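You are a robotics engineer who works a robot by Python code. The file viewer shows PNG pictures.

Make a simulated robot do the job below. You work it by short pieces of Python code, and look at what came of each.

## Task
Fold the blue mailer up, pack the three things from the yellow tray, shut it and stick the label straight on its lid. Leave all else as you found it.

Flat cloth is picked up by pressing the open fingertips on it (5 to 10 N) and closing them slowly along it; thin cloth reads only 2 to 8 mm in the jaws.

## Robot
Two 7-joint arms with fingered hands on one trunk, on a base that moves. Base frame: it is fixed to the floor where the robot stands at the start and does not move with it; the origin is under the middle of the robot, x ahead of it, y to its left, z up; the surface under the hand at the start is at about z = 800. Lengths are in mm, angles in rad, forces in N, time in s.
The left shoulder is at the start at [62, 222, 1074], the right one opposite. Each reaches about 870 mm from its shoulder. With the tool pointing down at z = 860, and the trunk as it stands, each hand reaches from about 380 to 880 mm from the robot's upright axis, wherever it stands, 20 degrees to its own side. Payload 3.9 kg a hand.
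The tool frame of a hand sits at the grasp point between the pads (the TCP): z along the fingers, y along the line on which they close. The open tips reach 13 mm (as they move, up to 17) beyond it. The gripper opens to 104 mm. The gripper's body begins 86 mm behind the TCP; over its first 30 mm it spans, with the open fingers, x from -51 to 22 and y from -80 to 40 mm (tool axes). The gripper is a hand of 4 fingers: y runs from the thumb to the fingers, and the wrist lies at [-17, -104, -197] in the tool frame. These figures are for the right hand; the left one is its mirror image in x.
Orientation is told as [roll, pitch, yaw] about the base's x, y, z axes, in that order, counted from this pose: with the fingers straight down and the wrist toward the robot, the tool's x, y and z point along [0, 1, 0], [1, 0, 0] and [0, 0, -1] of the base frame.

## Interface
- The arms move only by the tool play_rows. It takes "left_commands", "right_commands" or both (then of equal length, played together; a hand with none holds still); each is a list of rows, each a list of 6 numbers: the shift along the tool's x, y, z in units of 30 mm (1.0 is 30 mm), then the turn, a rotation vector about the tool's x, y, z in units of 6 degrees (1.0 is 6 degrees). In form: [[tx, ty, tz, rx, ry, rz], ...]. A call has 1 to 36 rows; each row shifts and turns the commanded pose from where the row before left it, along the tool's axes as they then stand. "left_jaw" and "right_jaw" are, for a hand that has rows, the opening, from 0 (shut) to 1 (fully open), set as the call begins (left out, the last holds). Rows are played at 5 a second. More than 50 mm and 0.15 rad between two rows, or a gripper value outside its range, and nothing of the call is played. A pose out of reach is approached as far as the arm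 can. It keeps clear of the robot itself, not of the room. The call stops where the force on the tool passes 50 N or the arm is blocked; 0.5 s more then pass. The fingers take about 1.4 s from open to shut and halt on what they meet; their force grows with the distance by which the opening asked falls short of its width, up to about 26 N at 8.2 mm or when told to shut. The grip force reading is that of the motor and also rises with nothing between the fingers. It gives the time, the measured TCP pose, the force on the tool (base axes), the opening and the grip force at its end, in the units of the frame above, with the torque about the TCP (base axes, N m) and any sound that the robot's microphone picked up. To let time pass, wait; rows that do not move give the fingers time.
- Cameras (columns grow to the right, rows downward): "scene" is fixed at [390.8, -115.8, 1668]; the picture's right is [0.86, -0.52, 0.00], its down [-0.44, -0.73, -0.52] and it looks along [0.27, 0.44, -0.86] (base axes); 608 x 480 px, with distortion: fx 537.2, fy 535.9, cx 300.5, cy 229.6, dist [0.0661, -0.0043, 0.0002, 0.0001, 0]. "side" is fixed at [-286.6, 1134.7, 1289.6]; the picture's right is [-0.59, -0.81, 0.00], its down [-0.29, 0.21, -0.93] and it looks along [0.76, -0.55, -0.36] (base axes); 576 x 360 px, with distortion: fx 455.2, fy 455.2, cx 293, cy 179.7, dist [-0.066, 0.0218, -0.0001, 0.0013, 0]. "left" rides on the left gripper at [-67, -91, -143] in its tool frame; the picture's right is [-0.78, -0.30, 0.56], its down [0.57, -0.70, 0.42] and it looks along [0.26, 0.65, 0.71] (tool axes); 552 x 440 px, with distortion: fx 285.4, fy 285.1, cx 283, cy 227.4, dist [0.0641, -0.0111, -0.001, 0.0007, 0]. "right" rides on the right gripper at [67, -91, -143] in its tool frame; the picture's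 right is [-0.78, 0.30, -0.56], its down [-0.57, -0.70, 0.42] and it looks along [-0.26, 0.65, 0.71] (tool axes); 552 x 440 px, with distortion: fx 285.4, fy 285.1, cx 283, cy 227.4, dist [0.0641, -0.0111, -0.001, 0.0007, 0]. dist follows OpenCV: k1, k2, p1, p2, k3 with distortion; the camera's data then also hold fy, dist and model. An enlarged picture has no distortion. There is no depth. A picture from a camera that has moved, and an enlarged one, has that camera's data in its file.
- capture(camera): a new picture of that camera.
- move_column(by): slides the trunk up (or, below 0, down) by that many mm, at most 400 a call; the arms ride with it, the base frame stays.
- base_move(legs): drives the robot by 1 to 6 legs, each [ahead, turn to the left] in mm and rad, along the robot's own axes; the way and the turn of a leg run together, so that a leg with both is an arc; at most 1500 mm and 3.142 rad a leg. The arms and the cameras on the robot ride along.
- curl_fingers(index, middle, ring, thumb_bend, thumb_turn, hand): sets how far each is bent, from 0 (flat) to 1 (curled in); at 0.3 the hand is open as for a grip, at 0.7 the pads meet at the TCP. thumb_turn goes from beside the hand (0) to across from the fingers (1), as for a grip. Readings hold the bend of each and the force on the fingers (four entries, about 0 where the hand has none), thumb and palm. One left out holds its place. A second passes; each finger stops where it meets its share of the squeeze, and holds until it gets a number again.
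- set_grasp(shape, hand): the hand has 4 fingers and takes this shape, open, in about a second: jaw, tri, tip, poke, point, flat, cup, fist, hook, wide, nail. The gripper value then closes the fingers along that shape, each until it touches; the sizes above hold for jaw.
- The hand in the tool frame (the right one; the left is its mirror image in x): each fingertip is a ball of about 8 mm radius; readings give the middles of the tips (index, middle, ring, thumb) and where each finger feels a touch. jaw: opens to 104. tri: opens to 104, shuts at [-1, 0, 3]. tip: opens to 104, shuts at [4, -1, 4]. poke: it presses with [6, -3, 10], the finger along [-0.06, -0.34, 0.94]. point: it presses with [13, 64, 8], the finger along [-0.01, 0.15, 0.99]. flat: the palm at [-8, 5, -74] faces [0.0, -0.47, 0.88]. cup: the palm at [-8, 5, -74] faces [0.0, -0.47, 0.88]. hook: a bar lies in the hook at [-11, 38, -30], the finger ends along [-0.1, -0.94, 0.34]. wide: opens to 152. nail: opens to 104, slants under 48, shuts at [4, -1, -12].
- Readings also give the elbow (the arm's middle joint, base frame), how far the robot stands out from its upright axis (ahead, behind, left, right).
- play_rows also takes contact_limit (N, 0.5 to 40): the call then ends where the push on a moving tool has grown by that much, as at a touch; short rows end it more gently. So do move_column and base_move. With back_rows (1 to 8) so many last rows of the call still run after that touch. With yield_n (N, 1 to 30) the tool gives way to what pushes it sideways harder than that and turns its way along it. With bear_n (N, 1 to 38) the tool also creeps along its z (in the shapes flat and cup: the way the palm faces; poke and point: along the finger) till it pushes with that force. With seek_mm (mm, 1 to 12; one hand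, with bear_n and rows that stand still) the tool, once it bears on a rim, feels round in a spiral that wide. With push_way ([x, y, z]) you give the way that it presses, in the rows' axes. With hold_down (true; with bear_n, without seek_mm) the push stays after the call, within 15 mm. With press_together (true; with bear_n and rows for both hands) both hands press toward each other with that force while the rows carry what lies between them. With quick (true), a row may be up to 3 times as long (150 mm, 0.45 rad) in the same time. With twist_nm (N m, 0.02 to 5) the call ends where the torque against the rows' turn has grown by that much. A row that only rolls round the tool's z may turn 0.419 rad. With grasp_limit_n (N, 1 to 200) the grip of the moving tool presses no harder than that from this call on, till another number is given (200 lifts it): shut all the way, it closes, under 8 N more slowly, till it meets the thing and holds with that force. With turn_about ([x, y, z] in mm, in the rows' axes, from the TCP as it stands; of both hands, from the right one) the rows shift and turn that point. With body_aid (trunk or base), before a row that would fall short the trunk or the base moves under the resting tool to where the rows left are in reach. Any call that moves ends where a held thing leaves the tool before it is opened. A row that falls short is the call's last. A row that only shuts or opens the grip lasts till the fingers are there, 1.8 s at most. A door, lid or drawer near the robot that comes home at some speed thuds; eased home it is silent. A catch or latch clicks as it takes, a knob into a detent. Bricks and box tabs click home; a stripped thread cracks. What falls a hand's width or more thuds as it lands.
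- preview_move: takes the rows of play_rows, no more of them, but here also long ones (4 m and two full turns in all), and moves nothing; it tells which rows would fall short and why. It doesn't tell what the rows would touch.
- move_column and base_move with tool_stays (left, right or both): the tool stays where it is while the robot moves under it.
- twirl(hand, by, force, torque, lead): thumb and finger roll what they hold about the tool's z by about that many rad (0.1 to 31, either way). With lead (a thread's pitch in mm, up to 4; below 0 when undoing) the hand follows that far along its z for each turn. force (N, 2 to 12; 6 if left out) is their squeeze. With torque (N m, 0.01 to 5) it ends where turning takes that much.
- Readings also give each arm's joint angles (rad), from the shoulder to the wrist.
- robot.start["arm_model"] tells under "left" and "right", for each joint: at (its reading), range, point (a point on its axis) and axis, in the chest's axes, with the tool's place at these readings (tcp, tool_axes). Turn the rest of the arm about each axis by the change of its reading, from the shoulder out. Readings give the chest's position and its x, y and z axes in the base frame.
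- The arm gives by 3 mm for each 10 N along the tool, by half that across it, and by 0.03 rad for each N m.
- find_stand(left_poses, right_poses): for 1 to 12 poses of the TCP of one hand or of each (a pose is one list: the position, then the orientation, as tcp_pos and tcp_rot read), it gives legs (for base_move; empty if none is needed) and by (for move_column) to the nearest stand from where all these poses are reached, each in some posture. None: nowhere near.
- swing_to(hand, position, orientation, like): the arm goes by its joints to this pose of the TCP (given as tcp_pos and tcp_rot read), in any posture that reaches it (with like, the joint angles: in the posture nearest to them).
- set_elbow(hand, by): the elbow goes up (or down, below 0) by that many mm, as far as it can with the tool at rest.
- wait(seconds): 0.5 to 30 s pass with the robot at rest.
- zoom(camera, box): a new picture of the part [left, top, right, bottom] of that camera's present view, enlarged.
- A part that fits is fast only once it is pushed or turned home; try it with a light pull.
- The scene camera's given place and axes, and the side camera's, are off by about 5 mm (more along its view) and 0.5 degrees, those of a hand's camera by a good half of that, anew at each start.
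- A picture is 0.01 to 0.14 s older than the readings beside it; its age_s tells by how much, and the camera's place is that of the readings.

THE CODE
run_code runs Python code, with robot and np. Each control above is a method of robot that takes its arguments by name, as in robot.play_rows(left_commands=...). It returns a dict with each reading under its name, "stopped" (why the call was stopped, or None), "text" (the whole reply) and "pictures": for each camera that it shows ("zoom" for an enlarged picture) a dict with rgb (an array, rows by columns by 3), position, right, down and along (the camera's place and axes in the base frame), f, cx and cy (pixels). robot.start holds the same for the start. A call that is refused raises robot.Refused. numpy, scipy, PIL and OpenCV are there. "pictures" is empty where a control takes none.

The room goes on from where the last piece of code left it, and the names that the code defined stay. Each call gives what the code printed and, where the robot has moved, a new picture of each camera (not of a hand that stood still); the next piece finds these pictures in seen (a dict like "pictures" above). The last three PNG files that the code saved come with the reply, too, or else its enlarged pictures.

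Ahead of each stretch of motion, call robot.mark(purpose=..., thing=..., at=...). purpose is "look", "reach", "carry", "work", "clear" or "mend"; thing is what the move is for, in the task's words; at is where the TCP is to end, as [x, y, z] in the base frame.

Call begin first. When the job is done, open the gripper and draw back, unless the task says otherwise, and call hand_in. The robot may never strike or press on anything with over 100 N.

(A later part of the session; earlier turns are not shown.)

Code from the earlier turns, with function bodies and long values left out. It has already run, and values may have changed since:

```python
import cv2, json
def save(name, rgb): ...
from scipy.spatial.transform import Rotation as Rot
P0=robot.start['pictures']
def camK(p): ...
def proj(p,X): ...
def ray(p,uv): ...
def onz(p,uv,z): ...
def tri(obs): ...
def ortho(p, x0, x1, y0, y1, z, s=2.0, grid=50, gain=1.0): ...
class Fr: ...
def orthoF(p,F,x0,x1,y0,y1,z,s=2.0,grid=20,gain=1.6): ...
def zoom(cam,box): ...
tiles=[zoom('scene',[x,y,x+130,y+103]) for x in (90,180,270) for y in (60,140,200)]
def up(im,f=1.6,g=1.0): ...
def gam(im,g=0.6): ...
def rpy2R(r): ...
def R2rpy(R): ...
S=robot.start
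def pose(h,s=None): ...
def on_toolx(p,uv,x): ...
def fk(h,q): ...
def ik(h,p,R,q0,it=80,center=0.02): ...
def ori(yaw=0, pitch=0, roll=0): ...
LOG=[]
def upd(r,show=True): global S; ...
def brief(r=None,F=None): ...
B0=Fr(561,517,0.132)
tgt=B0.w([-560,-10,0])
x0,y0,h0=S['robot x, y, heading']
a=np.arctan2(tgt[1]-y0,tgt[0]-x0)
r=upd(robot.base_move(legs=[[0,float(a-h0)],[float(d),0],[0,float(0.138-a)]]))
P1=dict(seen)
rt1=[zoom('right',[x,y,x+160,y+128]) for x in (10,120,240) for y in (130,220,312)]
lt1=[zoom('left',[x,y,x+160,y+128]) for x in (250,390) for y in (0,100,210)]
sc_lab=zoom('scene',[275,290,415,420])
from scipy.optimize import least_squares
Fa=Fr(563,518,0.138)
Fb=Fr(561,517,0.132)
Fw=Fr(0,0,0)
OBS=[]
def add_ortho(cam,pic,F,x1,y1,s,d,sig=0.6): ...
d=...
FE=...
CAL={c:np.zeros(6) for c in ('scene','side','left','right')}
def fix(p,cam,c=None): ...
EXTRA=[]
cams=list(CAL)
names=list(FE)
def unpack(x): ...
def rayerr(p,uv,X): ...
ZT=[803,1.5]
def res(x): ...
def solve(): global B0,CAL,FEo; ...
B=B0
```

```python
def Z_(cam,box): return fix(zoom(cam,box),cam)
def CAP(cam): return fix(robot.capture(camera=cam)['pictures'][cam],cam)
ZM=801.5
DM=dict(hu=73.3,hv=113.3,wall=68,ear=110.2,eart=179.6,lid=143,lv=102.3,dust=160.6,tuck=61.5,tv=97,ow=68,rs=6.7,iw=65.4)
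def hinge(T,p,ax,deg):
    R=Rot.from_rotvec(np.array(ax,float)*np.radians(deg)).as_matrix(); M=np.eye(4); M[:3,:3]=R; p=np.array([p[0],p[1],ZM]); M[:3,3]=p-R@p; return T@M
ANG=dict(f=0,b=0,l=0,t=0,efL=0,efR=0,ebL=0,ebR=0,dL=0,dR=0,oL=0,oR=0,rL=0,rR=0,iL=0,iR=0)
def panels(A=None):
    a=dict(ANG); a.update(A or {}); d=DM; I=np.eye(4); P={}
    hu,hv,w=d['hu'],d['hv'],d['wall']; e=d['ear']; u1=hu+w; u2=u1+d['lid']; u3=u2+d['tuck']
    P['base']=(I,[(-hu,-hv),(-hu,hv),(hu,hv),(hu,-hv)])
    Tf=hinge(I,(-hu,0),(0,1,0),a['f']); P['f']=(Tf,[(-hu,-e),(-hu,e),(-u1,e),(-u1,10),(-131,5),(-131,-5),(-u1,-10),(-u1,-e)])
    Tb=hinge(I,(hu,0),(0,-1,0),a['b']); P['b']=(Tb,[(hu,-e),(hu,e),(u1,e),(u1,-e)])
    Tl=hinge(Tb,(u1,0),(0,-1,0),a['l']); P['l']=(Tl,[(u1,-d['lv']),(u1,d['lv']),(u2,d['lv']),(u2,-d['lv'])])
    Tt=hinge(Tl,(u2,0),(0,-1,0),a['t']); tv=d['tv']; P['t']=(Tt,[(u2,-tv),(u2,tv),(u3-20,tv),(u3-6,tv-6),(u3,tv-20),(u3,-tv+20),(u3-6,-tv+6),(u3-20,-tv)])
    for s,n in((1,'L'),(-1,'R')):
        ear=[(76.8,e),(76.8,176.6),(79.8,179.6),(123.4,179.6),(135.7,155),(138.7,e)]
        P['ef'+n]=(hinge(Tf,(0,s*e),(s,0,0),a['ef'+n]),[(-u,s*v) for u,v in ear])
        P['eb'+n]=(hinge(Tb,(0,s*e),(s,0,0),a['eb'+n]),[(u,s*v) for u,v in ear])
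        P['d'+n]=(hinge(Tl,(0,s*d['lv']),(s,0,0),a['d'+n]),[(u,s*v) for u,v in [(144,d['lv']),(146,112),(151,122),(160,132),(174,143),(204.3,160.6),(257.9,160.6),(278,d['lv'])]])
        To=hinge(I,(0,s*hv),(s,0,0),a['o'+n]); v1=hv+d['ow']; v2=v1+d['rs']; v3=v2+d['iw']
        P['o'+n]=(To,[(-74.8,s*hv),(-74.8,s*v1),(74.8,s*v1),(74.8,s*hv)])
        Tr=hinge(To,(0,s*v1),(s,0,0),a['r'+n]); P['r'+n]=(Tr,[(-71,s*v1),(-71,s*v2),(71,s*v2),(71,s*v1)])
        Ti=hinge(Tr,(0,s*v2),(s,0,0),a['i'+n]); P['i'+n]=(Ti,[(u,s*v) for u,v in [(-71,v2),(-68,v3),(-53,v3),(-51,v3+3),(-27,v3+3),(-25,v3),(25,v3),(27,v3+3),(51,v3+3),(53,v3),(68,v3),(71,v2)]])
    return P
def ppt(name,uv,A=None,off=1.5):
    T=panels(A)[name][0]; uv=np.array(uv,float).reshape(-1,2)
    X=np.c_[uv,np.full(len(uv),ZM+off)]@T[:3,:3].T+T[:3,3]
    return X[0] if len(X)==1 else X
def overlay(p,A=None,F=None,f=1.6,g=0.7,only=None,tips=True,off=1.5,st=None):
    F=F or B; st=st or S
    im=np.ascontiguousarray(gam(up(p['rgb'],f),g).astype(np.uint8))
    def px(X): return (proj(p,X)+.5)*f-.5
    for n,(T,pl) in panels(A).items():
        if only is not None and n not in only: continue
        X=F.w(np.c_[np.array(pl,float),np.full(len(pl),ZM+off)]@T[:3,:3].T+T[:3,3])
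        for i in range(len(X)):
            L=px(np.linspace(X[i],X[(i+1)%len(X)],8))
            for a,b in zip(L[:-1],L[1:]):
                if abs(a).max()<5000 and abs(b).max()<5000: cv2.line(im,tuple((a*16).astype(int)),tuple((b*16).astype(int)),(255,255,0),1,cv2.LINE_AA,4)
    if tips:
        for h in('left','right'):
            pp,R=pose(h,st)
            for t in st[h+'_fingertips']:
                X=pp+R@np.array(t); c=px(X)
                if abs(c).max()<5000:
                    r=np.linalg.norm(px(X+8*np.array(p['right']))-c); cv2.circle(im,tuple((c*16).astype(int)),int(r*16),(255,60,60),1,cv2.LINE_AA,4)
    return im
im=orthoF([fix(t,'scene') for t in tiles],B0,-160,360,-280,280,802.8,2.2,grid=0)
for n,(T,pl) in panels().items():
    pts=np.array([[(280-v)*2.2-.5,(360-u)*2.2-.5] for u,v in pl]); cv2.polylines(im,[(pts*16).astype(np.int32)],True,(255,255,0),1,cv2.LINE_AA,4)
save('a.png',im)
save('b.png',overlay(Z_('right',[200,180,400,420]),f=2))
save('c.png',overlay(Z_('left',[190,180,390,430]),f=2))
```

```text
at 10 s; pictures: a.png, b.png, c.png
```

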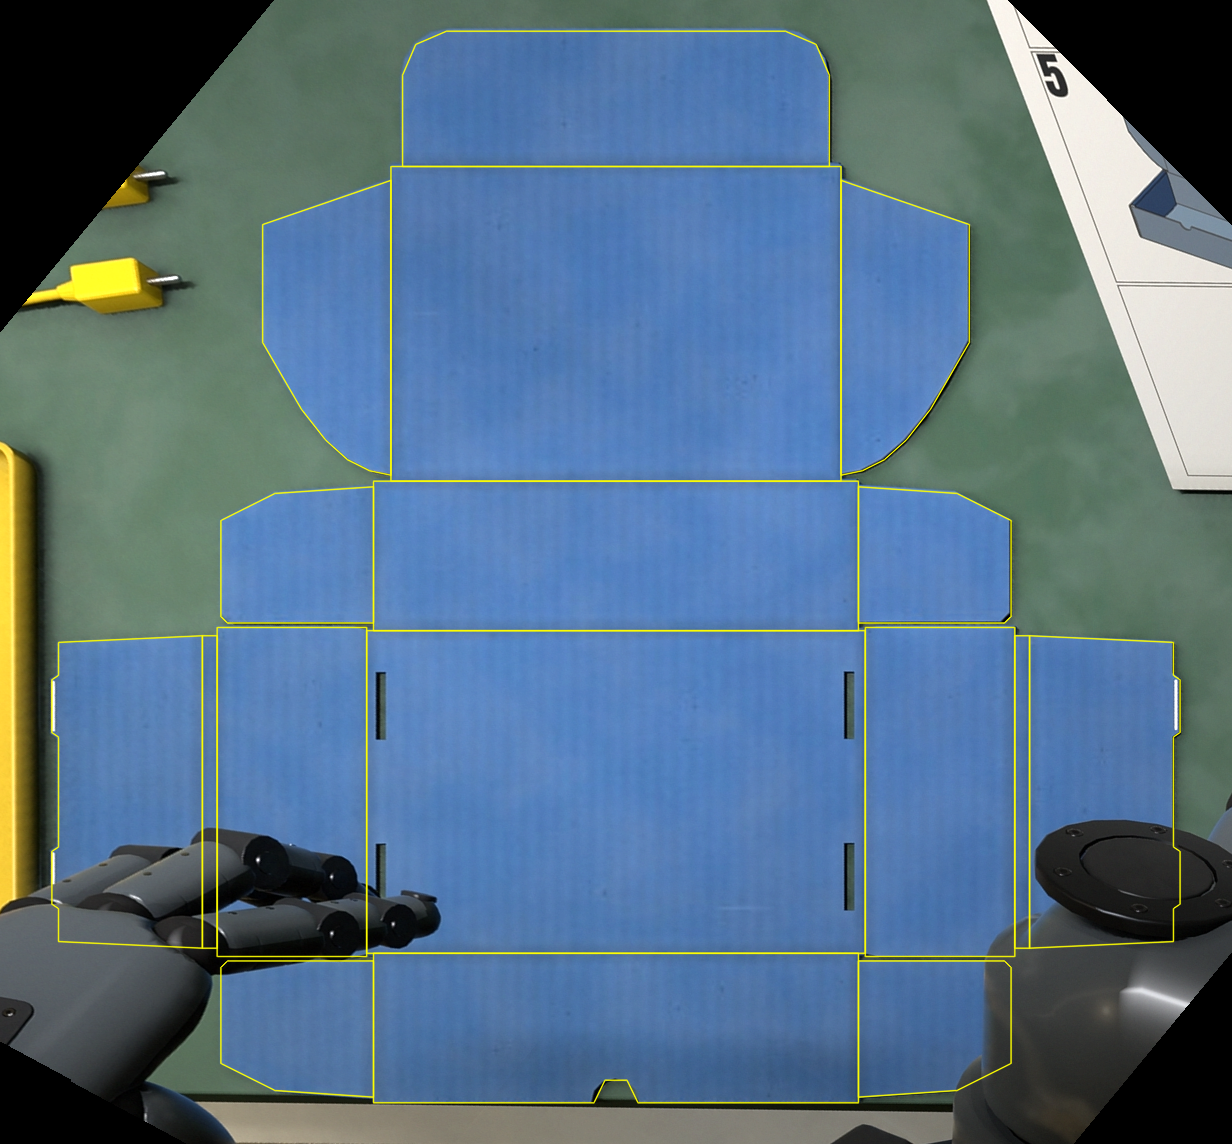

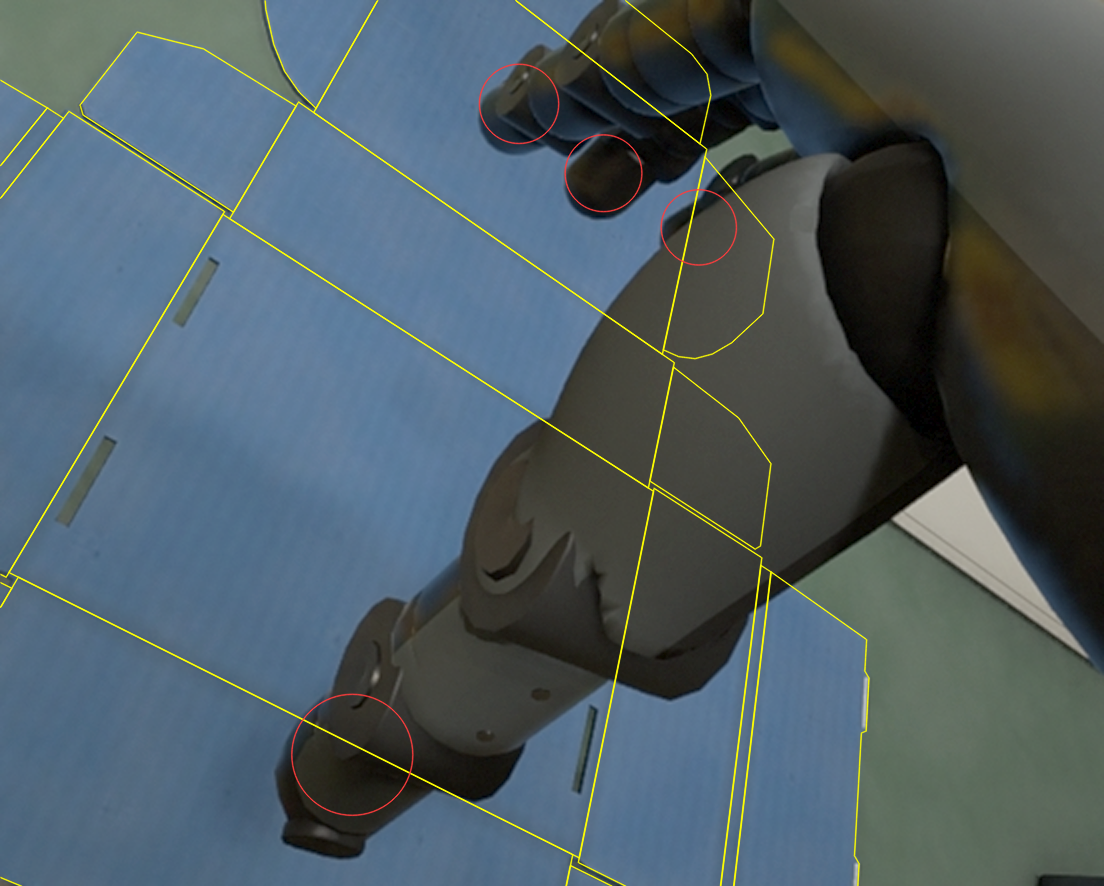

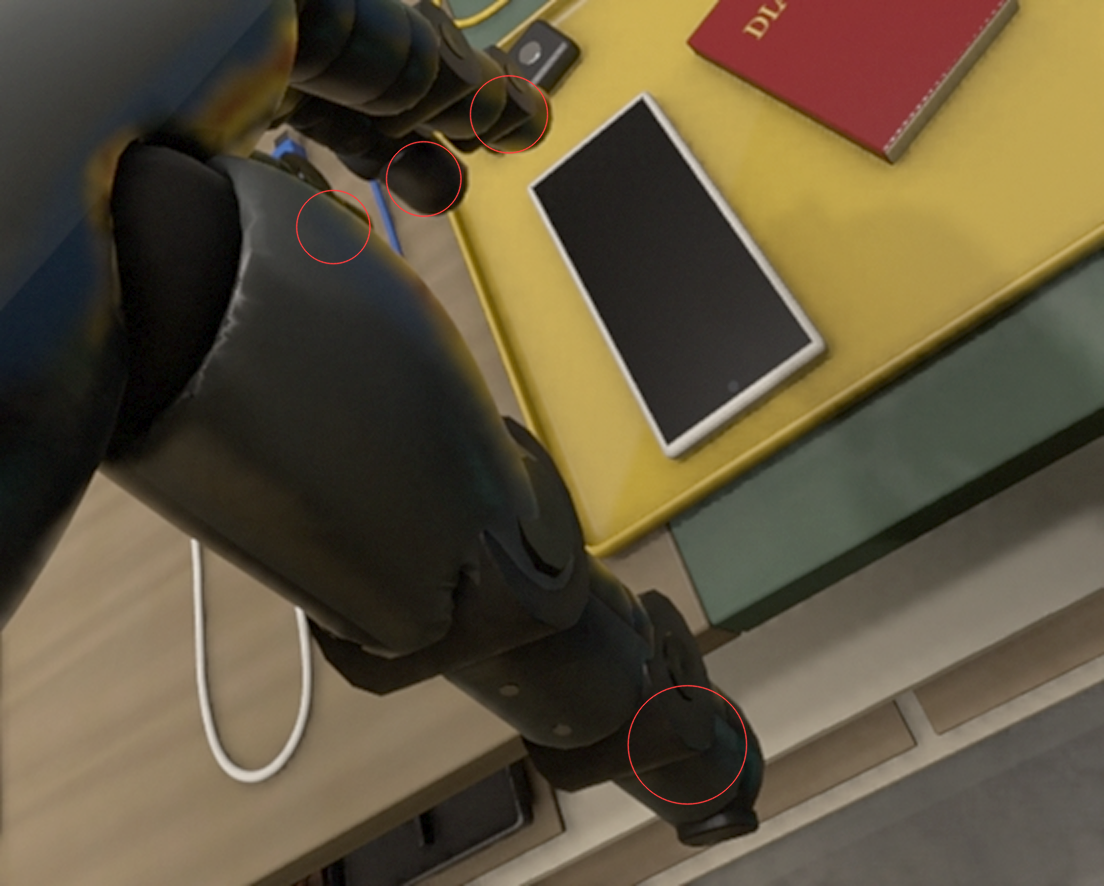

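```python
from scipy.spatial.transform import Slerp
from scipy.interpolate import PchipInterpolator
def W(p,R,tp=(0,0,0),F=None):
    "world TCP pose so that tool point tp is at frame point p, with frame orientation R"
    F=F or B; Rw=F.R@R
    return F.w(p)-Rw@np.array(tp,float), Rw
def dense(poses,smooth=True,n=40):
    P=np.array([p for p,R in poses]); Rs=Rot.from_matrix(np.array([R for p,R in poses]))
    seg=[max(np.linalg.norm(P[i+1]-P[i]),200*(Rs[i].inv()*Rs[i+1]).magnitude(),1e-3) for i in range(len(P)-1)]
    s=np.r_[0,np.cumsum(seg)]; t=np.concatenate([np.linspace(s[i],s[i+1],n,endpoint=False) for i in range(len(seg))]+[[s[-1]]])
    Pd=PchipInterpolator(s,P)(t) if smooth and len(P)>2 else np.array([np.interp(t,s,P[:,k]) for k in range(3)]).T
    return Pd,Slerp(s,Rs)(t)
def resample(poses,step=35,ang=7,N=None,smooth=True,ease=True):
    Pd,Rd=dense(poses,smooth)
    c=np.maximum(np.linalg.norm(np.diff(Pd,axis=0),axis=1)/step,np.degrees((Rd[:-1].inv()*Rd[1:]).magnitude())/ang)+1e-9
    s=np.r_[0,np.cumsum(c)]
    if N is None: N=max(1,int(np.ceil(s[-1]+(1.2 if ease and s[-1]>2 else 0)-1e-6)))
    w=np.ones(N)
    if ease and N>=4: w[0]=0.55; w[-1]=0.4; w[-2]=0.85
    u=np.cumsum(w)/w.sum()*s[-1]; u[-1]=s[-1]
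    return list(zip(np.array([np.interp(u,s,Pd[:,k]) for k in range(3)]).T,Slerp(s,Rd)(u).as_matrix()))
def torows(start,path):
    p,R=start; rows=[]
    for q,Q in path:
        rows.append([float(x) for x in np.r_[R.T@(q-p)/30,np.degrees(Rot.from_matrix(R.T@Q).as_rotvec())/6]]); p,R=q,Q
    return rows
def plan(h,wps,start=None,**k):
    st=start or pose(h); return torows(st,resample([st]+list(wps),**k))
def chest(s=None):
    s=s or S; return np.array(s['chest position']),np.array(s['chest axes']).T
def ikw(h,P,q0=None,dz=0,**k):
    c,A=chest(); c=c+[0,0,dz]
    q,e,er,pts=ik(h,A.T@(P[0]-c),A.T@P[1],S[h+'_joint angles'] if q0 is None else q0,**k)
    return q,e,er,pts@A.T+c
def trace(h,wps,q0=None,dz=0,start=None,F=None):
    F=F or B; q=S[h+'_joint angles'] if q0 is None else q0; prev=start or pose(h)
    for w in wps:
        for P in resample([prev,w],step=60,ang=15,ease=False): q,e,er,pts=ikw(h,P,q,dz,it=25)
        prev=w; print('  q',np.round(q,2),'err %.0f %.2f'%(e,er),'elbow',np.round(F.l(pts[3])),'wrist',np.round(F.l(pts[5])))
    return q
def mark(purpose,thing,P): robot.mark(purpose=purpose,thing=thing,at=[round(float(v),1) for v in (P[0] if isinstance(P,tuple) else P)])
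def preview(**k):
    r=robot.preview_move(**k); print(r['text'][:900]); return r
PRE=W((-22,-35,930),ori(15,0))
for seed in ([1.0,1.0,-0.6,1.8,1.7,-1.3,0.5],[0.3,1.0,0,1.9,1.3,-1.3,0.4],[0.3,0.6,0.0,1.9,0.8,-1.3,0.4]):
    q,e,er,pts=ikw('right',PRE,seed); print(np.round(q,2),e,er,B.l(pts[3]))
B1=Fr(*B0.w([-90,-15,0])[:2],B0.th)
trace('right',[W((-22,-35,815),ori(15)),W((-22,-35,815),ori(15),F=B1),W((0,-96,820),ori(90),F=B1),W((0,-170,930),ori(90),F=B1),W((-70,-150,790),ori(45,10),(12,100,-20),F=B1)],q0=q,start=PRE,F=B1)
```

```text
[ 1.3   1.03 -1.16  2.2   0.98 -1.33  1.22] 3.913149218139541e-13 6.268939491506947e-16 [-251.583 -402.047 1088.481]
[ 1.23  1.   -1.08  2.2   0.96 -1.38  1.19] 2.1469681044178128e-13 5.469031395894334e-16 [-250.316 -399.776 1070.029]
[ 1.14  0.94 -0.99  2.19  0.91 -1.45  1.15] 1.191086668529821e-13 4.348071590770011e-16 [-249.269 -394.337 1043.816]
  q [ 0.98  0.9  -1.18  2.13  0.63 -1.27  1.21] err 0 0.00 elbow [-175. -382.  997.] wrist [ -29.  -63. 1011.]
  q [ 0.83  1.01 -1.17  2.44  0.5  -1.4   1.31] err 0 0.00 elbow [-213. -414.  984.] wrist [-119.  -78. 1011.]
  q [ 0.88  1.22 -0.9   2.12  1.79 -1.04 -0.64] err 0 0.00 elbow [-235. -447. 1038.] wrist [  17. -200. 1016.]
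  q [ 0.81  1.38 -0.52  2.09  2.07 -1.31 -0.73] err 0 0.00 elbow [-271. -470. 1071.] wrist [  17. -274. 1126.]
  q [-0.3   2.24 -0.34  2.49  2.25  0.22 -0.72] err 67 0.12 elbow [-362. -444. 1233.] wrist [-190. -368.  935.]
at 10 s; pictures: none, as the robot has not moved
```

```python
for dz in (120,180):
    print('dz',dz)
    q,e,er,pts=ikw('right',PRE,[1.0,0.9,-0.9,2.0,0.9,-1.3,1.1],dz=dz); print(np.round(q,2),e)
    trace('right',[W((-22,-35,815),ori(15)),W((-22,-35,815),ori(15),F=B1),W((0,-96,820),ori(90),F=B1),W((0,-170,930),ori(90),F=B1),W((-70,-150,790),ori(50,10),(12,100,-20),F=B1)],q0=q,start=PRE,F=B1,dz=dz)
    print('left')
    trace('left',[W((275,116,800),ori(20,5),(-12,36,-2),F=B1),W((200,116,950),ori(20,-20),(-12,36,-2),F=B1),W((85,90,900),ori(-70,0),(-12,100,-20),F=B1),W((-130,60,790),ori(-60,10),(-12,100,-20),F=B1),W((-70,150,790),ori(-50,10),(-12,100,-20),F=B1),W((0,96,820),ori(-90),F=B1)],F=B1,dz=dz)
```

```text
dz 120
[ 0.91  0.86 -1.12  2.12  0.6  -1.31  1.16] 2.792893952663682e-13
  q [ 0.71  0.74 -1.2   1.92  0.33 -1.14  1.15] err 0 0.00 elbow [-209. -362. 1034.] wrist [ -29.  -63. 1011.]
  q [ 0.46  0.81 -1.16  2.19  0.14 -1.25  1.16] err 0 0.00 elbow [-273. -391. 1006.] wrist [-118.  -78. 1011.]
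  q [ 0.78  1.1  -1.09  1.98  1.63 -0.88 -0.76] err 0 0.00 elbow [-231. -432. 1112.] wrist [  17. -200. 1016.]
  q [ 0.66  1.32 -0.7   2.08  1.88 -1.13 -0.85] err 0 0.00 elbow [-277. -468. 1152.] wrist [  17. -274. 1126.]
  q [-0.31  1.46 -0.65  2.26  0.89 -0.15 -0.11] err 0 0.00 elbow [-434. -492. 1143.] wrist [-197. -346.  928.]
left
  q [ 0.78  0.38 -0.95  1.17  0.14 -1.19  1.36] err 0 0.00 elbow [-167.  288. 1011.] wrist [118.  89. 982.]
  q [ 1.04  0.67 -0.86  1.57  0.92 -1.69  1.28] err 0 0.00 elbow [-130.  347. 1107.] wrist [ 129.  121. 1181.]
  q [ 0.66  1.23 -0.82  1.98  1.59 -0.91 -0.49] err 0 0.00 elbow [-249.  485. 1127.] wrist [  42.  292. 1077.]
  q [-0.24  1.29 -0.88  2.36  0.35 -0.31  0.17] err 0 0.00 elbow [-423.  510. 1090.] wrist [-221.  275.  928.]
  q [-0.29  1.43 -0.75  2.23  0.28 -0.12  0.44] err 0 0.00 elbow [-420.  522. 1131.] wrist [-197.  346.  928.]
  q [ 1.03  1.14 -1.39  2.01  1.68 -0.68 -0.67] err 0 0.00 elbow [-190.  450. 1157.] wrist [  17.  200. 1017.]
dz 180
[ 0.75  0.77 -1.11  2.02  0.43 -1.25  1.1 ] 1.847752688483104e-13
  q [ 0.57  0.63 -1.16  1.76  0.2  -1.04  1.08] err 0 0.00 elbow [-235. -341. 1053.] wrist [ -29.  -63. 1011.]
  q [ 0.31  0.7  -1.12  2.02  0.01 -1.14  1.08] err 0 0.00 elbow [-307. -370. 1031.] wrist [-118.  -78. 1011.]
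  q [ 0.75  1.02 -1.18  1.86  1.6  -0.8  -0.84] err 0 0.00 elbow [-226. -419. 1149.] wrist [  17. -200. 1016.]
  q [ 0.61  1.25 -0.78  2.02  1.79 -1.06 -0.91] err 0 0.00 elbow [-275. -463. 1187.] wrist [  17. -274. 1126.]
  q [-0.21  1.3  -0.78  2.1   0.98 -0.15 -0.31] err 0 0.00 elbow [-431. -480. 1155.] wrist [-197. -346.  928.]
left
  q [ 0.73  0.24 -0.88  0.94 -0.01 -1.03  1.35] err 0 0.00 elbow [-180.  255. 1051.] wrist [118.  89. 982.]
  q [ 0.87  0.53 -0.76  1.5   0.7  -1.67  1.19] err 0 0.00 elbow [-148.  325. 1112.] wrist [ 129.  121. 1181.]
  q [ 0.57  1.12 -0.83  1.88  1.49 -0.87 -0.56] err 0 0.00 elbow [-252.  473. 1151.] wrist [  42.  292. 1077.]
  q [-0.25  1.12 -0.9   2.18  0.45 -0.29 -0.05] err 0 0.00 elbow [-434.  488. 1106.] wrist [-221.  275.  928.]
  q [-0.25  1.25 -0.82  2.08  0.47 -0.13  0.14] err 0 0.00 elbow [-425.  506. 1140.] wrist [-197.  346.  928.]
  q [ 0.88  1.02 -1.34  1.88  1.59 -0.68 -0.73] err 0 0.00 elbow [-194.  439. 1170.] wrist [  17.  200. 1017.]
at 10 s; pictures: none, as the robot has not moved
```

```python
q0,e,er,_=ikw('right',pose('right'),dz=150,center=0); 
q1,e,er,_=ikw('right',PRE,[0.83,0.82,-1.12,2.07,0.5,-1.28,1.13],dz=150); print(q0,q1)
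c,A=chest(); c=c+[0,0,150]
for t in np.linspace(0,1,11):
    p,R,pts,_=fk('right',q0+(q1-q0)*t); print(np.round(B.l(A@p+c)),np.round(B.l(A@pts[5]+c)),np.round(B.l(A@pts[3]+c)))
```

```text
[ 1.672  0.586 -1.399  1.721 -2.059  1.409 -1.591] [ 0.812  0.804 -1.102  2.071  0.502 -1.291  1.12 ]
[ -64.   88. 1023.] [-168.   73. 1220.] [-193. -262. 1291.]
[-133.  154. 1020.] [-177.   63. 1219.] [-193. -275. 1269.]
[-183.  208. 1061.] [-180.   52. 1220.] [-194. -289. 1247.]
[-193.  240. 1126.] [-179.   40. 1222.] [-198. -302. 1225.]
[-162.  246. 1187.] [-172.   26. 1222.] [-205. -315. 1203.]
[-102.  225. 1220.] [-162.   10. 1219.] [-213. -328. 1183.]
[ -33.  183. 1212.] [-150.   -7. 1211.] [-223. -341. 1163.]
[  20.  129. 1165.] [-138.  -25. 1197.] [-236. -353. 1144.]
[  42.   71. 1090.] [-128.  -43. 1178.] [-249. -365. 1127.]
[  28.   16. 1006.] [-121.  -61. 1154.] [-265. -376. 1111.]
[-22. -35. 930.] [-119.  -78. 1126.] [-282. -387. 1097.]
at 10 s; pictures: none, as the robot has not moved
```

```python
mark('reach','blue mailer',PRE)
upd(robot.move_column(by=150,tool_stays='both'))
r=upd(robot.swing_to(hand='right',position=[float(v) for v in PRE[0]],orientation=[float(v) for v in R2rpy(PRE[1])],like=[float(v) for v in q1]))
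print(S['right_joint angles'],S['left_joint angles'],S['chest position'])
```

```text
t 13.0 stopped: None
  L box [-143.9  441.4 1006.5] rpy [ 0.1 -0.1 -0.9] F [-0.3  0.7 -0.2] w 103.9 ff [0.0, 0.0, 0.0, 0.1, 0.0, 0.0]
  R box [ -64.2   89.7 1022.3] rpy [ 0.1  0.  -0.9] F [ 0.4 -0.6  0.2] w 103.5 ff [0.0, 0.0, 0.1, 0.1, 0.0, 0.1]
t 16.9 stopped: None
  L box [-144.5  441.6 1005.8] rpy [ 0.1 -0.1 -0.9] F [ 0.5 -0.3 -0.7] w 103.9 ff [0.0, 0.1, 0.0, 0.1, 0.0, 0.0]
  R box [-21.8 -35.4 928.9] rpy [ 0.2 -0.2 14.8] F [ 0.1 -0.2  0.4] w 104.0 ff [0.1, 0.0, 0.0, 0.0, 0.0, 0.0]
[0.775, 0.785, -1.07, 2.07, 0.478, -1.306, 1.1] [-0.599, 1.04, 0.593, 2.365, 1.082, -1.21, 0.304] [4.9, 436.5, 1222.2]
at 17 s; pictures: scene, right, side
```

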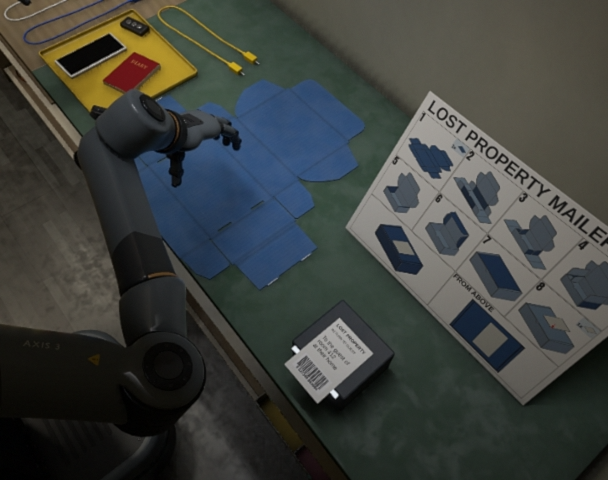

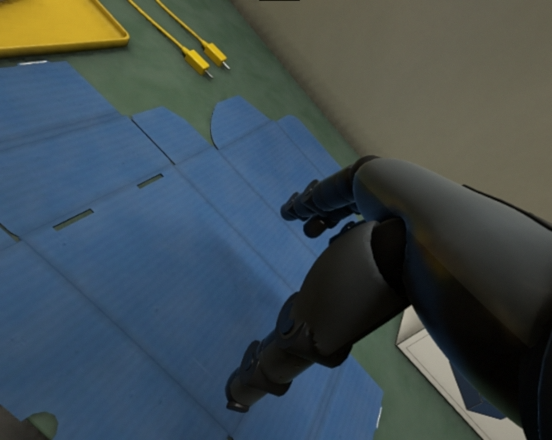

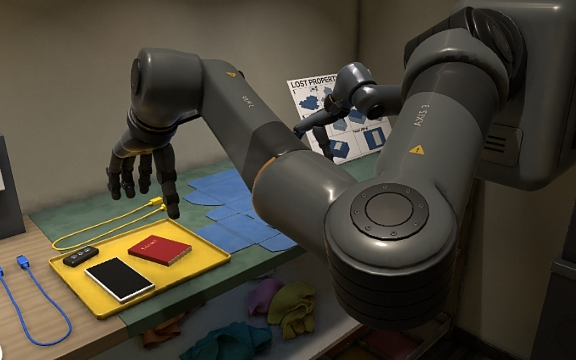

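```python
sc_tray=Z_('scene',[30,0,210,125]); sd_tray=Z_('side',[40,210,240,325])
def go(left=None,right=None,show=True,step=35,ang=7,smooth=True,ease=True,tail=0,startL=None,startR=None,**k):
    paths={}
    hs={'left':left,'right':right}; st={'left':startL or pose('left'),'right':startR or pose('right')}
    N=max(len(resample([st[h]]+list(w),step=step,ang=ang,smooth=smooth,ease=ease)) for h,w in hs.items() if w)
    for h,w in hs.items():
        if w: paths[h+'_commands']=torows(st[h],resample([st[h]]+list(w),step=step,ang=ang,N=N,smooth=smooth,ease=ease))+[[0.]*6]*tail
    if k.pop('dry',False): return preview(**paths)
    return upd(robot.play_rows(**paths,**k),show)
P=W((-22,-35,826),ori(15))
mark('reach','blue mailer',W((-22,-35,815),ori(15)))
go(right=[P],right_jaw=0.2,step=20,tail=1)
print(S['right_fingertips'],S['right_bend'])
save('a.png',overlay(Z_('scene',[130,110,260,220])))
save('b.png',overlay(Z_('right',[170,150,400,380]),f=2))
```

```text
t 19.0 stopped: None
  L box [-144.6  441.5 1005.9] rpy [ 0.1 -0.1 -0.9] F [-0.1  0.  -0.5] w 103.9 ff [0.0, 0.1, 0.0, 0.0, 0.1, 0.0]
  R box [-23.4 -35.2 826.1] rpy [-0.2  0.2 15.3] F [ 0.7  0.1 -1.2] w 20.7 ff [0.0, 0.1, 0.0, 0.0, 0.0, 0.1]
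[[7.3, 17.0, 4.1], [-10.8, 17.6, 4.1], [-31.7, 19.0, 1.3], [0.2, -19.0, 2.6]] [0.63, 0.63, 0.62, 0.62, 1.0]
at 19 s; pictures: scene, right, side, a.png, b.png
```

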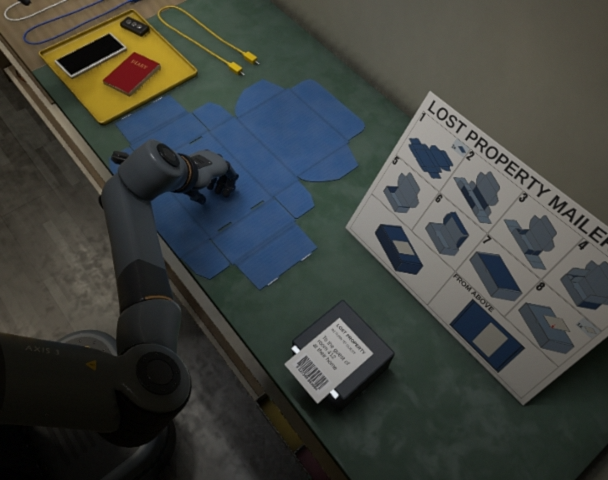

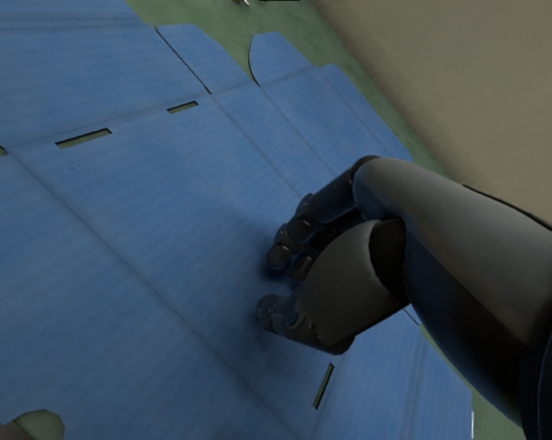

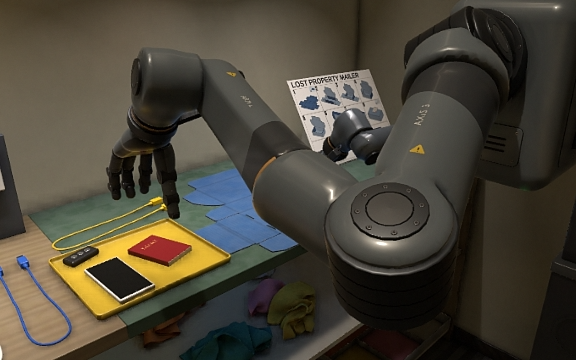

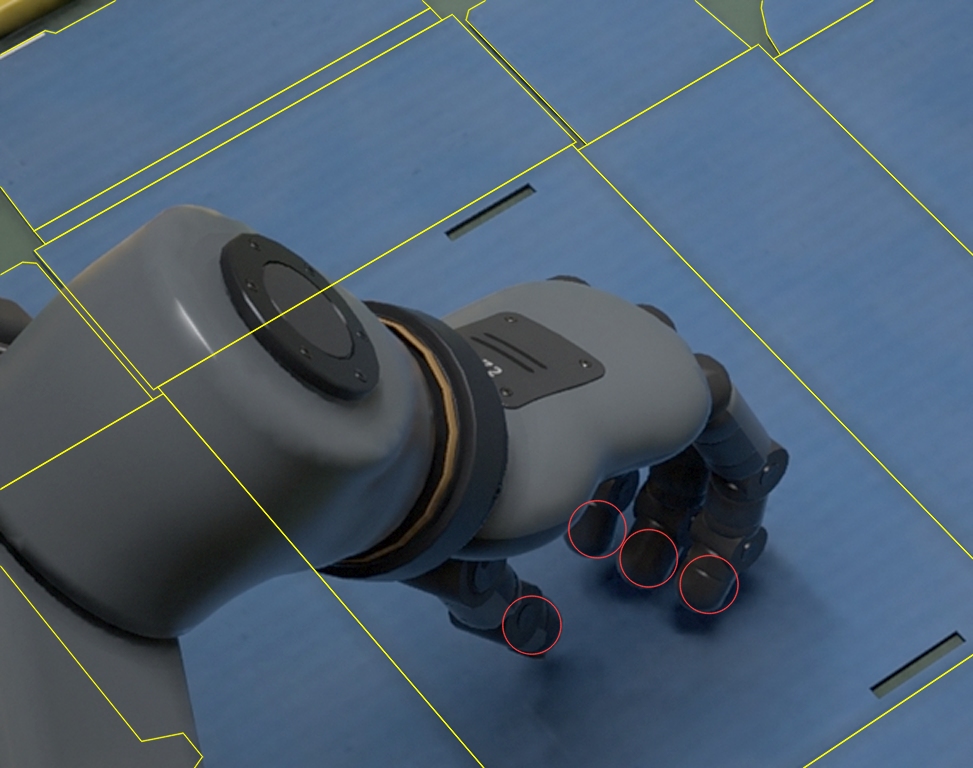

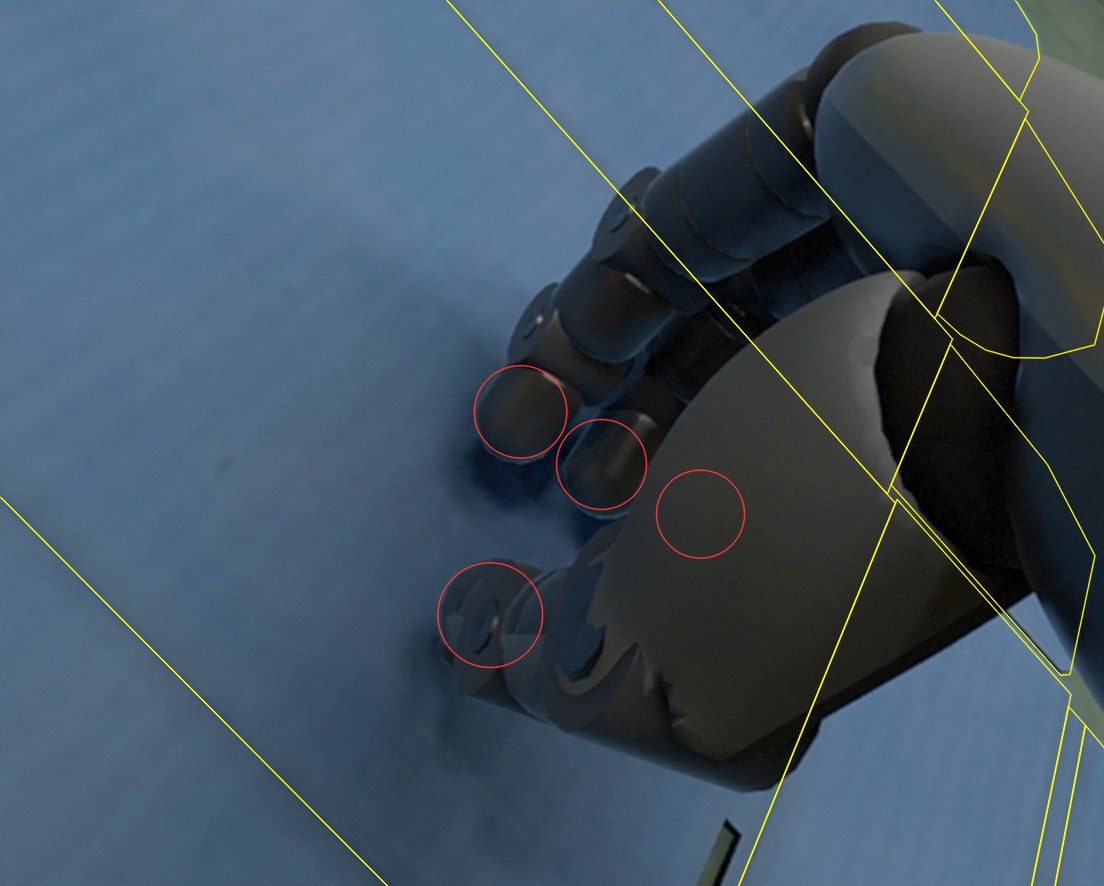

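```python
mark('reach','blue mailer',W((-23,-35,815),ori(15)))
r=upd(robot.play_rows(right_commands=[[0,0,0.25,0,0,0]]+[[0]*6]*3,bear_n=5))
print(r['text'][:1500])
```

```text
t 19.9 stopped: None
  L box [-145.1  441.5 1006.1] rpy [ 0.1 -0.1 -0.9] F [-0.9  0.2  0. ] w 103.9 ff [0.0, 0.0, 0.0, 0.1, 0.1, 0.0]
  R box [-23.  -34.  815.4] rpy [ 0.   0.2 15.3] F [-0.8 -0.6  6.3] w 19.3 ff [0.0, 0.0, 0.1, 0.1, 6.0, 0.0]
time_s: 19.9
left_tcp_pos: [352.2, 931.6, 1006.1]
left_tcp_rot: [0.001, -0.001, 0.132]
left_wrist_force: [-0.9, 0.1, 0.0]
left_mean force: [0.28, -0.18, 0.38]
left_moment: [0.01, -0.02, -0.01]
left_grip_width: 103.9
left_finger_force: 0.2
left_shape: jaw
left_bend: [0.3, 0.3, 0.3, 0.3, 0.98]
left_finger forces: [0.0, 0.0, 0.0, 0.1, 0.1, 0.0]
left_fingertips: [[-12.0, 58.3, 3.2], [12.0, 59.3, 4.0], [34.6, 60.4, -0.1], [0.1, -60.3, 1.5]]
left_joint angles: [-0.599, 1.04, 0.592, 2.365, 1.08, -1.208, 0.304]
left_elbow: [-89.5, 902.9, 1114.8]
right_tcp_pos: [543.2, 479.3, 815.4]
right_tcp_rot: [0.0, 0.003, 0.415]
right_wrist_force: [-0.7, -0.7, 6.3]
right_mean force: [-0.24, -0.17, 3.28]
right_moment: [-0.04, 0.14, -0.01]
right_grip_width: 19.3
right_finger_force: 0.0
right_shape: jaw
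right_bend: [0.62, 0.62, 0.62, 0.63, 1.0]
right_finger forces: [0.0, 0.0, 0.1, 0.1, 6.0, 0.0]
right_fingertips: [[8.7, 17.8, 4.1], [-10.8, 17.6, 4.1], [-31.7, 19.0, 1.3], [0.2, -19.0, 2.6]]
right_touch: [-, -, -, [3.3, -23.5, 12.2]]
right_joint angles: [0.656, 0.695, -1.203, 1.843, 0.276, -1.087, 1.129]
right_elbow: [311.3, 105.5, 1047.5]
right joints allow a turn about the tool's z of: [1.571, -3.665]
trunk travel left (down, up): [-675.0, 265.0]
robot x, y, heading: [9.1, 434.6, 0.131]
stands out: [601.0, 243.0, 545.0, 432.0]
chest position: [4.8, 436.1, 1223.6]
chest axes: [[0.9914, 0.131, 0.0006], [-0.131, 0.9914, -0.0001], [-0.0006, 0.0, 1.0]]
at 20 s; pictures: scene, right, side
```

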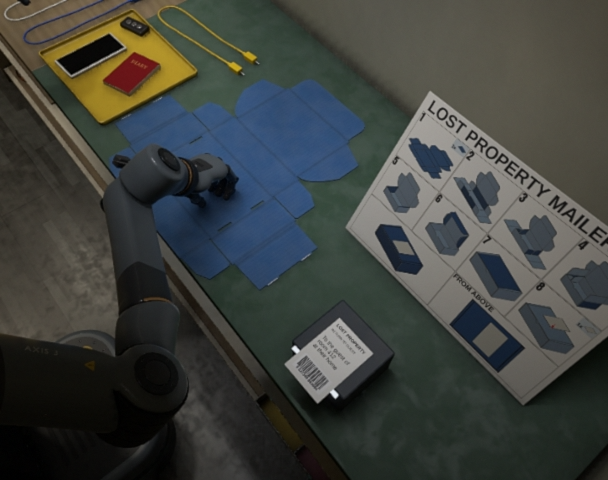

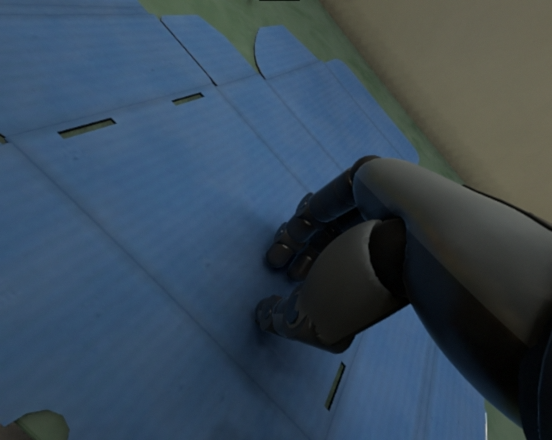

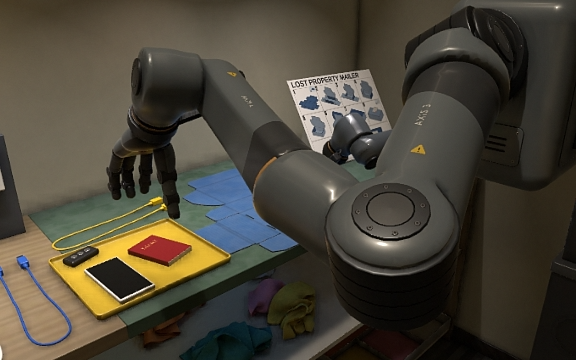

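```python
def touches(r=None):
    r=r or S
    for h in('left','right'):
        if h+'_touch' in r: print(h,'touch',r[h+'_touch'],'tips',r[h+'_fingertips'],'mean',r.get(h+'_mean force'))
p=B.l(pose('right')[0])
mark('work','blue mailer',W(p+[-89,-15,0],ori(15,-2)))
go(right=[W(p+[-30,-6,0],ori(15.3,-2))],step=10,bear_n=6,tail=1); touches()
save('a.png',orthoF([Z_('scene',[90,60,380,300])],B0,-240,360,-300,300,803,1.6))
```

```text
t 21.6 stopped: None
  L box [-144.7  441.7 1005.8] rpy [ 0.1 -0.1 -0.9] F [-0.3  0.1 -0.4] w 103.9 ff [0.1, 0.1, 0.0, 0.0, 0.0, 0.1]
  R box [-51.3 -39.2 816.8] rpy [ 0.2  1.6 15.2] F [1.8 1.  4.9] w 20.1 ff [3.9, 0.8, 0.0, 0.0, 0.0, 0.0]
right touch [[12.8, 17.8, 13.1], [-12.8, 16.0, 12.5], None, None] tips [[7.8, 17.6, 4.3], [-10.8, 17.6, 4.1], [-31.7, 19.0, 1.3], [0.1, -20.5, 3.1]] mean None
at 22 s; pictures: scene, right, side, a.png
```

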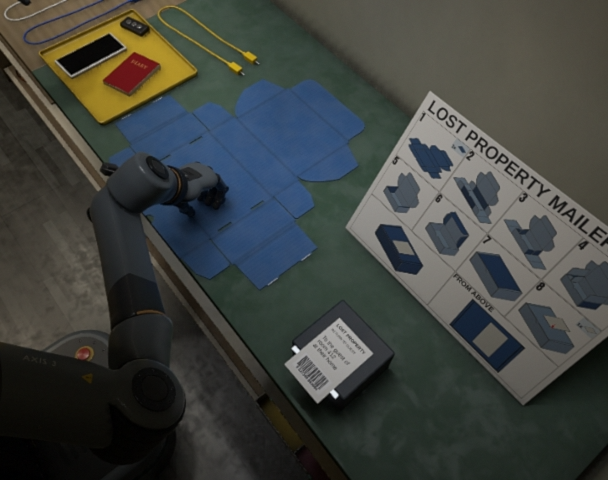

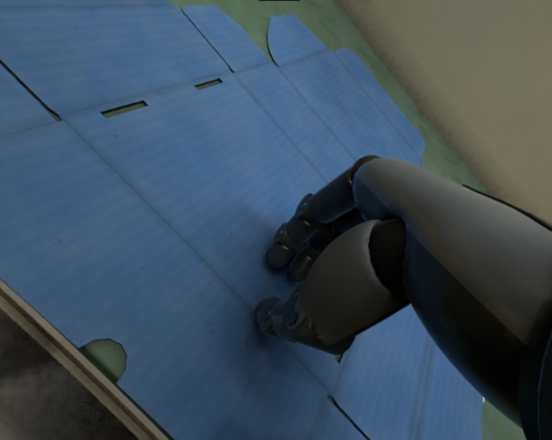

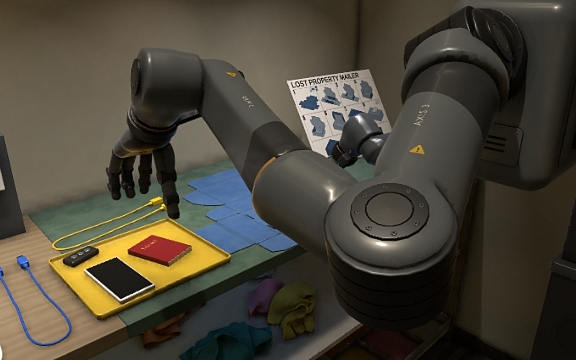

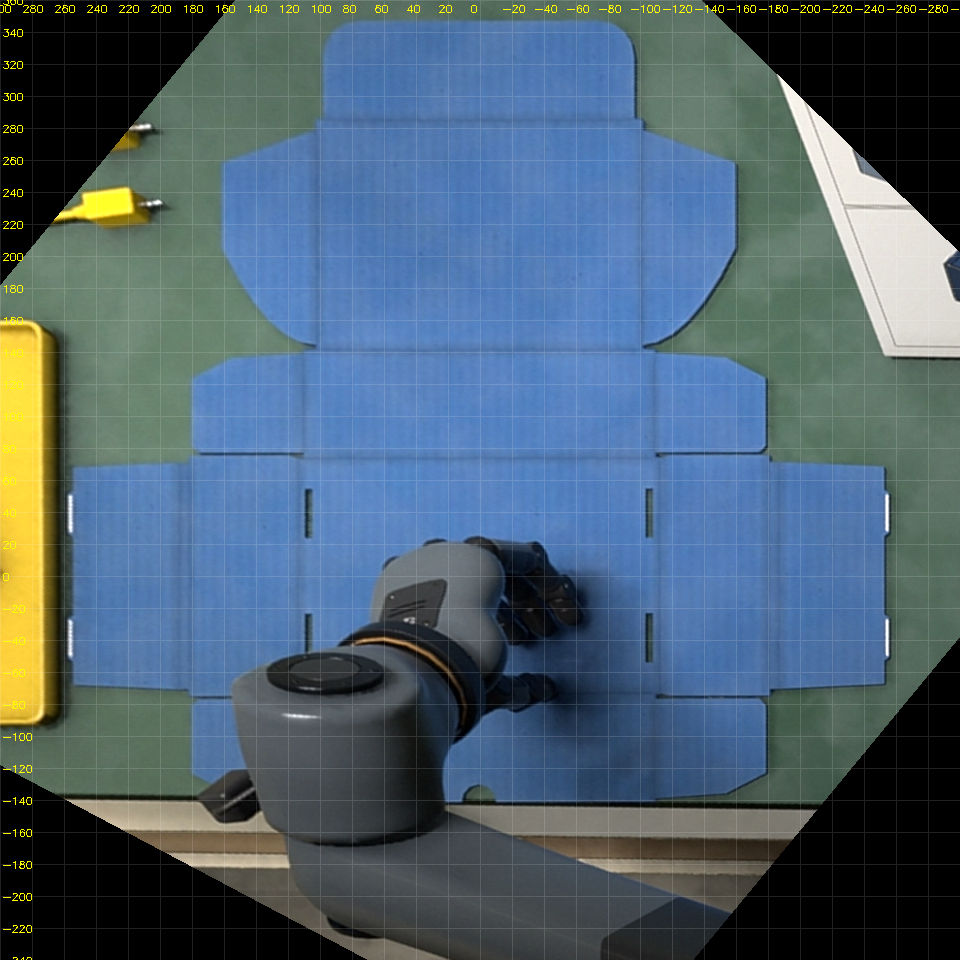

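```python
RH=ori(15,-2,7.5); tpm=(-10.8,17.6,4.1)
mark('mend','blue mailer',W((-2,-40,811),RH,tpm))
go(right=[W((-20,-42,817),ori(15,-2,4),tpm),W((-2,-40,813),RH,tpm)],step=14,show=False)
upd(robot.play_rows(right_commands=[[0]*6]*3,bear_n=5,push_way=[float(v) for v in pose('right')[1].T@[0,0,-1]])); touches()
if S['right_finger forces'][0]<1:
    p,R=pose('right')
    mark('work','blue mailer',p+B.v([-89,-15,0]))
    go(right=[(p+B.v([-30,-6,0]),R)],step=10,bear_n=5,push_way=[float(v) for v in R.T@[0,0,-1]],tail=1); touches()
save('a.png',orthoF([Z_('scene',[90,60,380,300])],B0,-240,360,-300,300,803,1.6))
```

```text
t 24.0 stopped: None
  L box [-144.7  441.9 1006.3] rpy [ 0.1 -0.1 -0.9] F [-0.2  0.9  0.4] w 103.9 ff [0.0, 0.1, 0.0, 0.0, 0.0, 0.1]
  R box [-22.8 -37.4 816.8] rpy [ 6.7  2.1 15.1] F [-2.3 -1.1  5.5] w 20.3 ff [0.1, 5.4, 0.0, 0.0, 0.0, 0.0]
right touch [None, [-15.8, 14.2, 12.6], None, None] tips [[7.9, 17.5, 3.8], [-10.5, 15.7, 2.8], [-30.5, 19.1, 0.2], [0.1, -20.5, 3.1]] mean [-1.38, -1.11, 4.45]
t 25.6 stopped: None
  L box [-144.1  442.1 1006. ] rpy [ 0.1 -0.1 -0.9] F [ 0.5 -0.1 -0.3] w 103.9 ff [0.0, 0.0, 0.0, 0.0, 0.0, 0.1]
  R box [-52.4 -42.5 817.6] rpy [ 6.9  2.2 15. ] F [1.2 0.  2.5] w 20.1 ff [0.0, 2.3, 0.0, 0.0, 0.1, 0.1]
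right touch [None, [-15.9, 13.9, 11.7], None, None] tips [[7.9, 17.5, 3.8], [-10.6, 15.6, 3.9], [-30.5, 19.1, 0.2], [0.1, -20.5, 3.1]] mean None
at 26 s; pictures: scene, right, side, a.png
```

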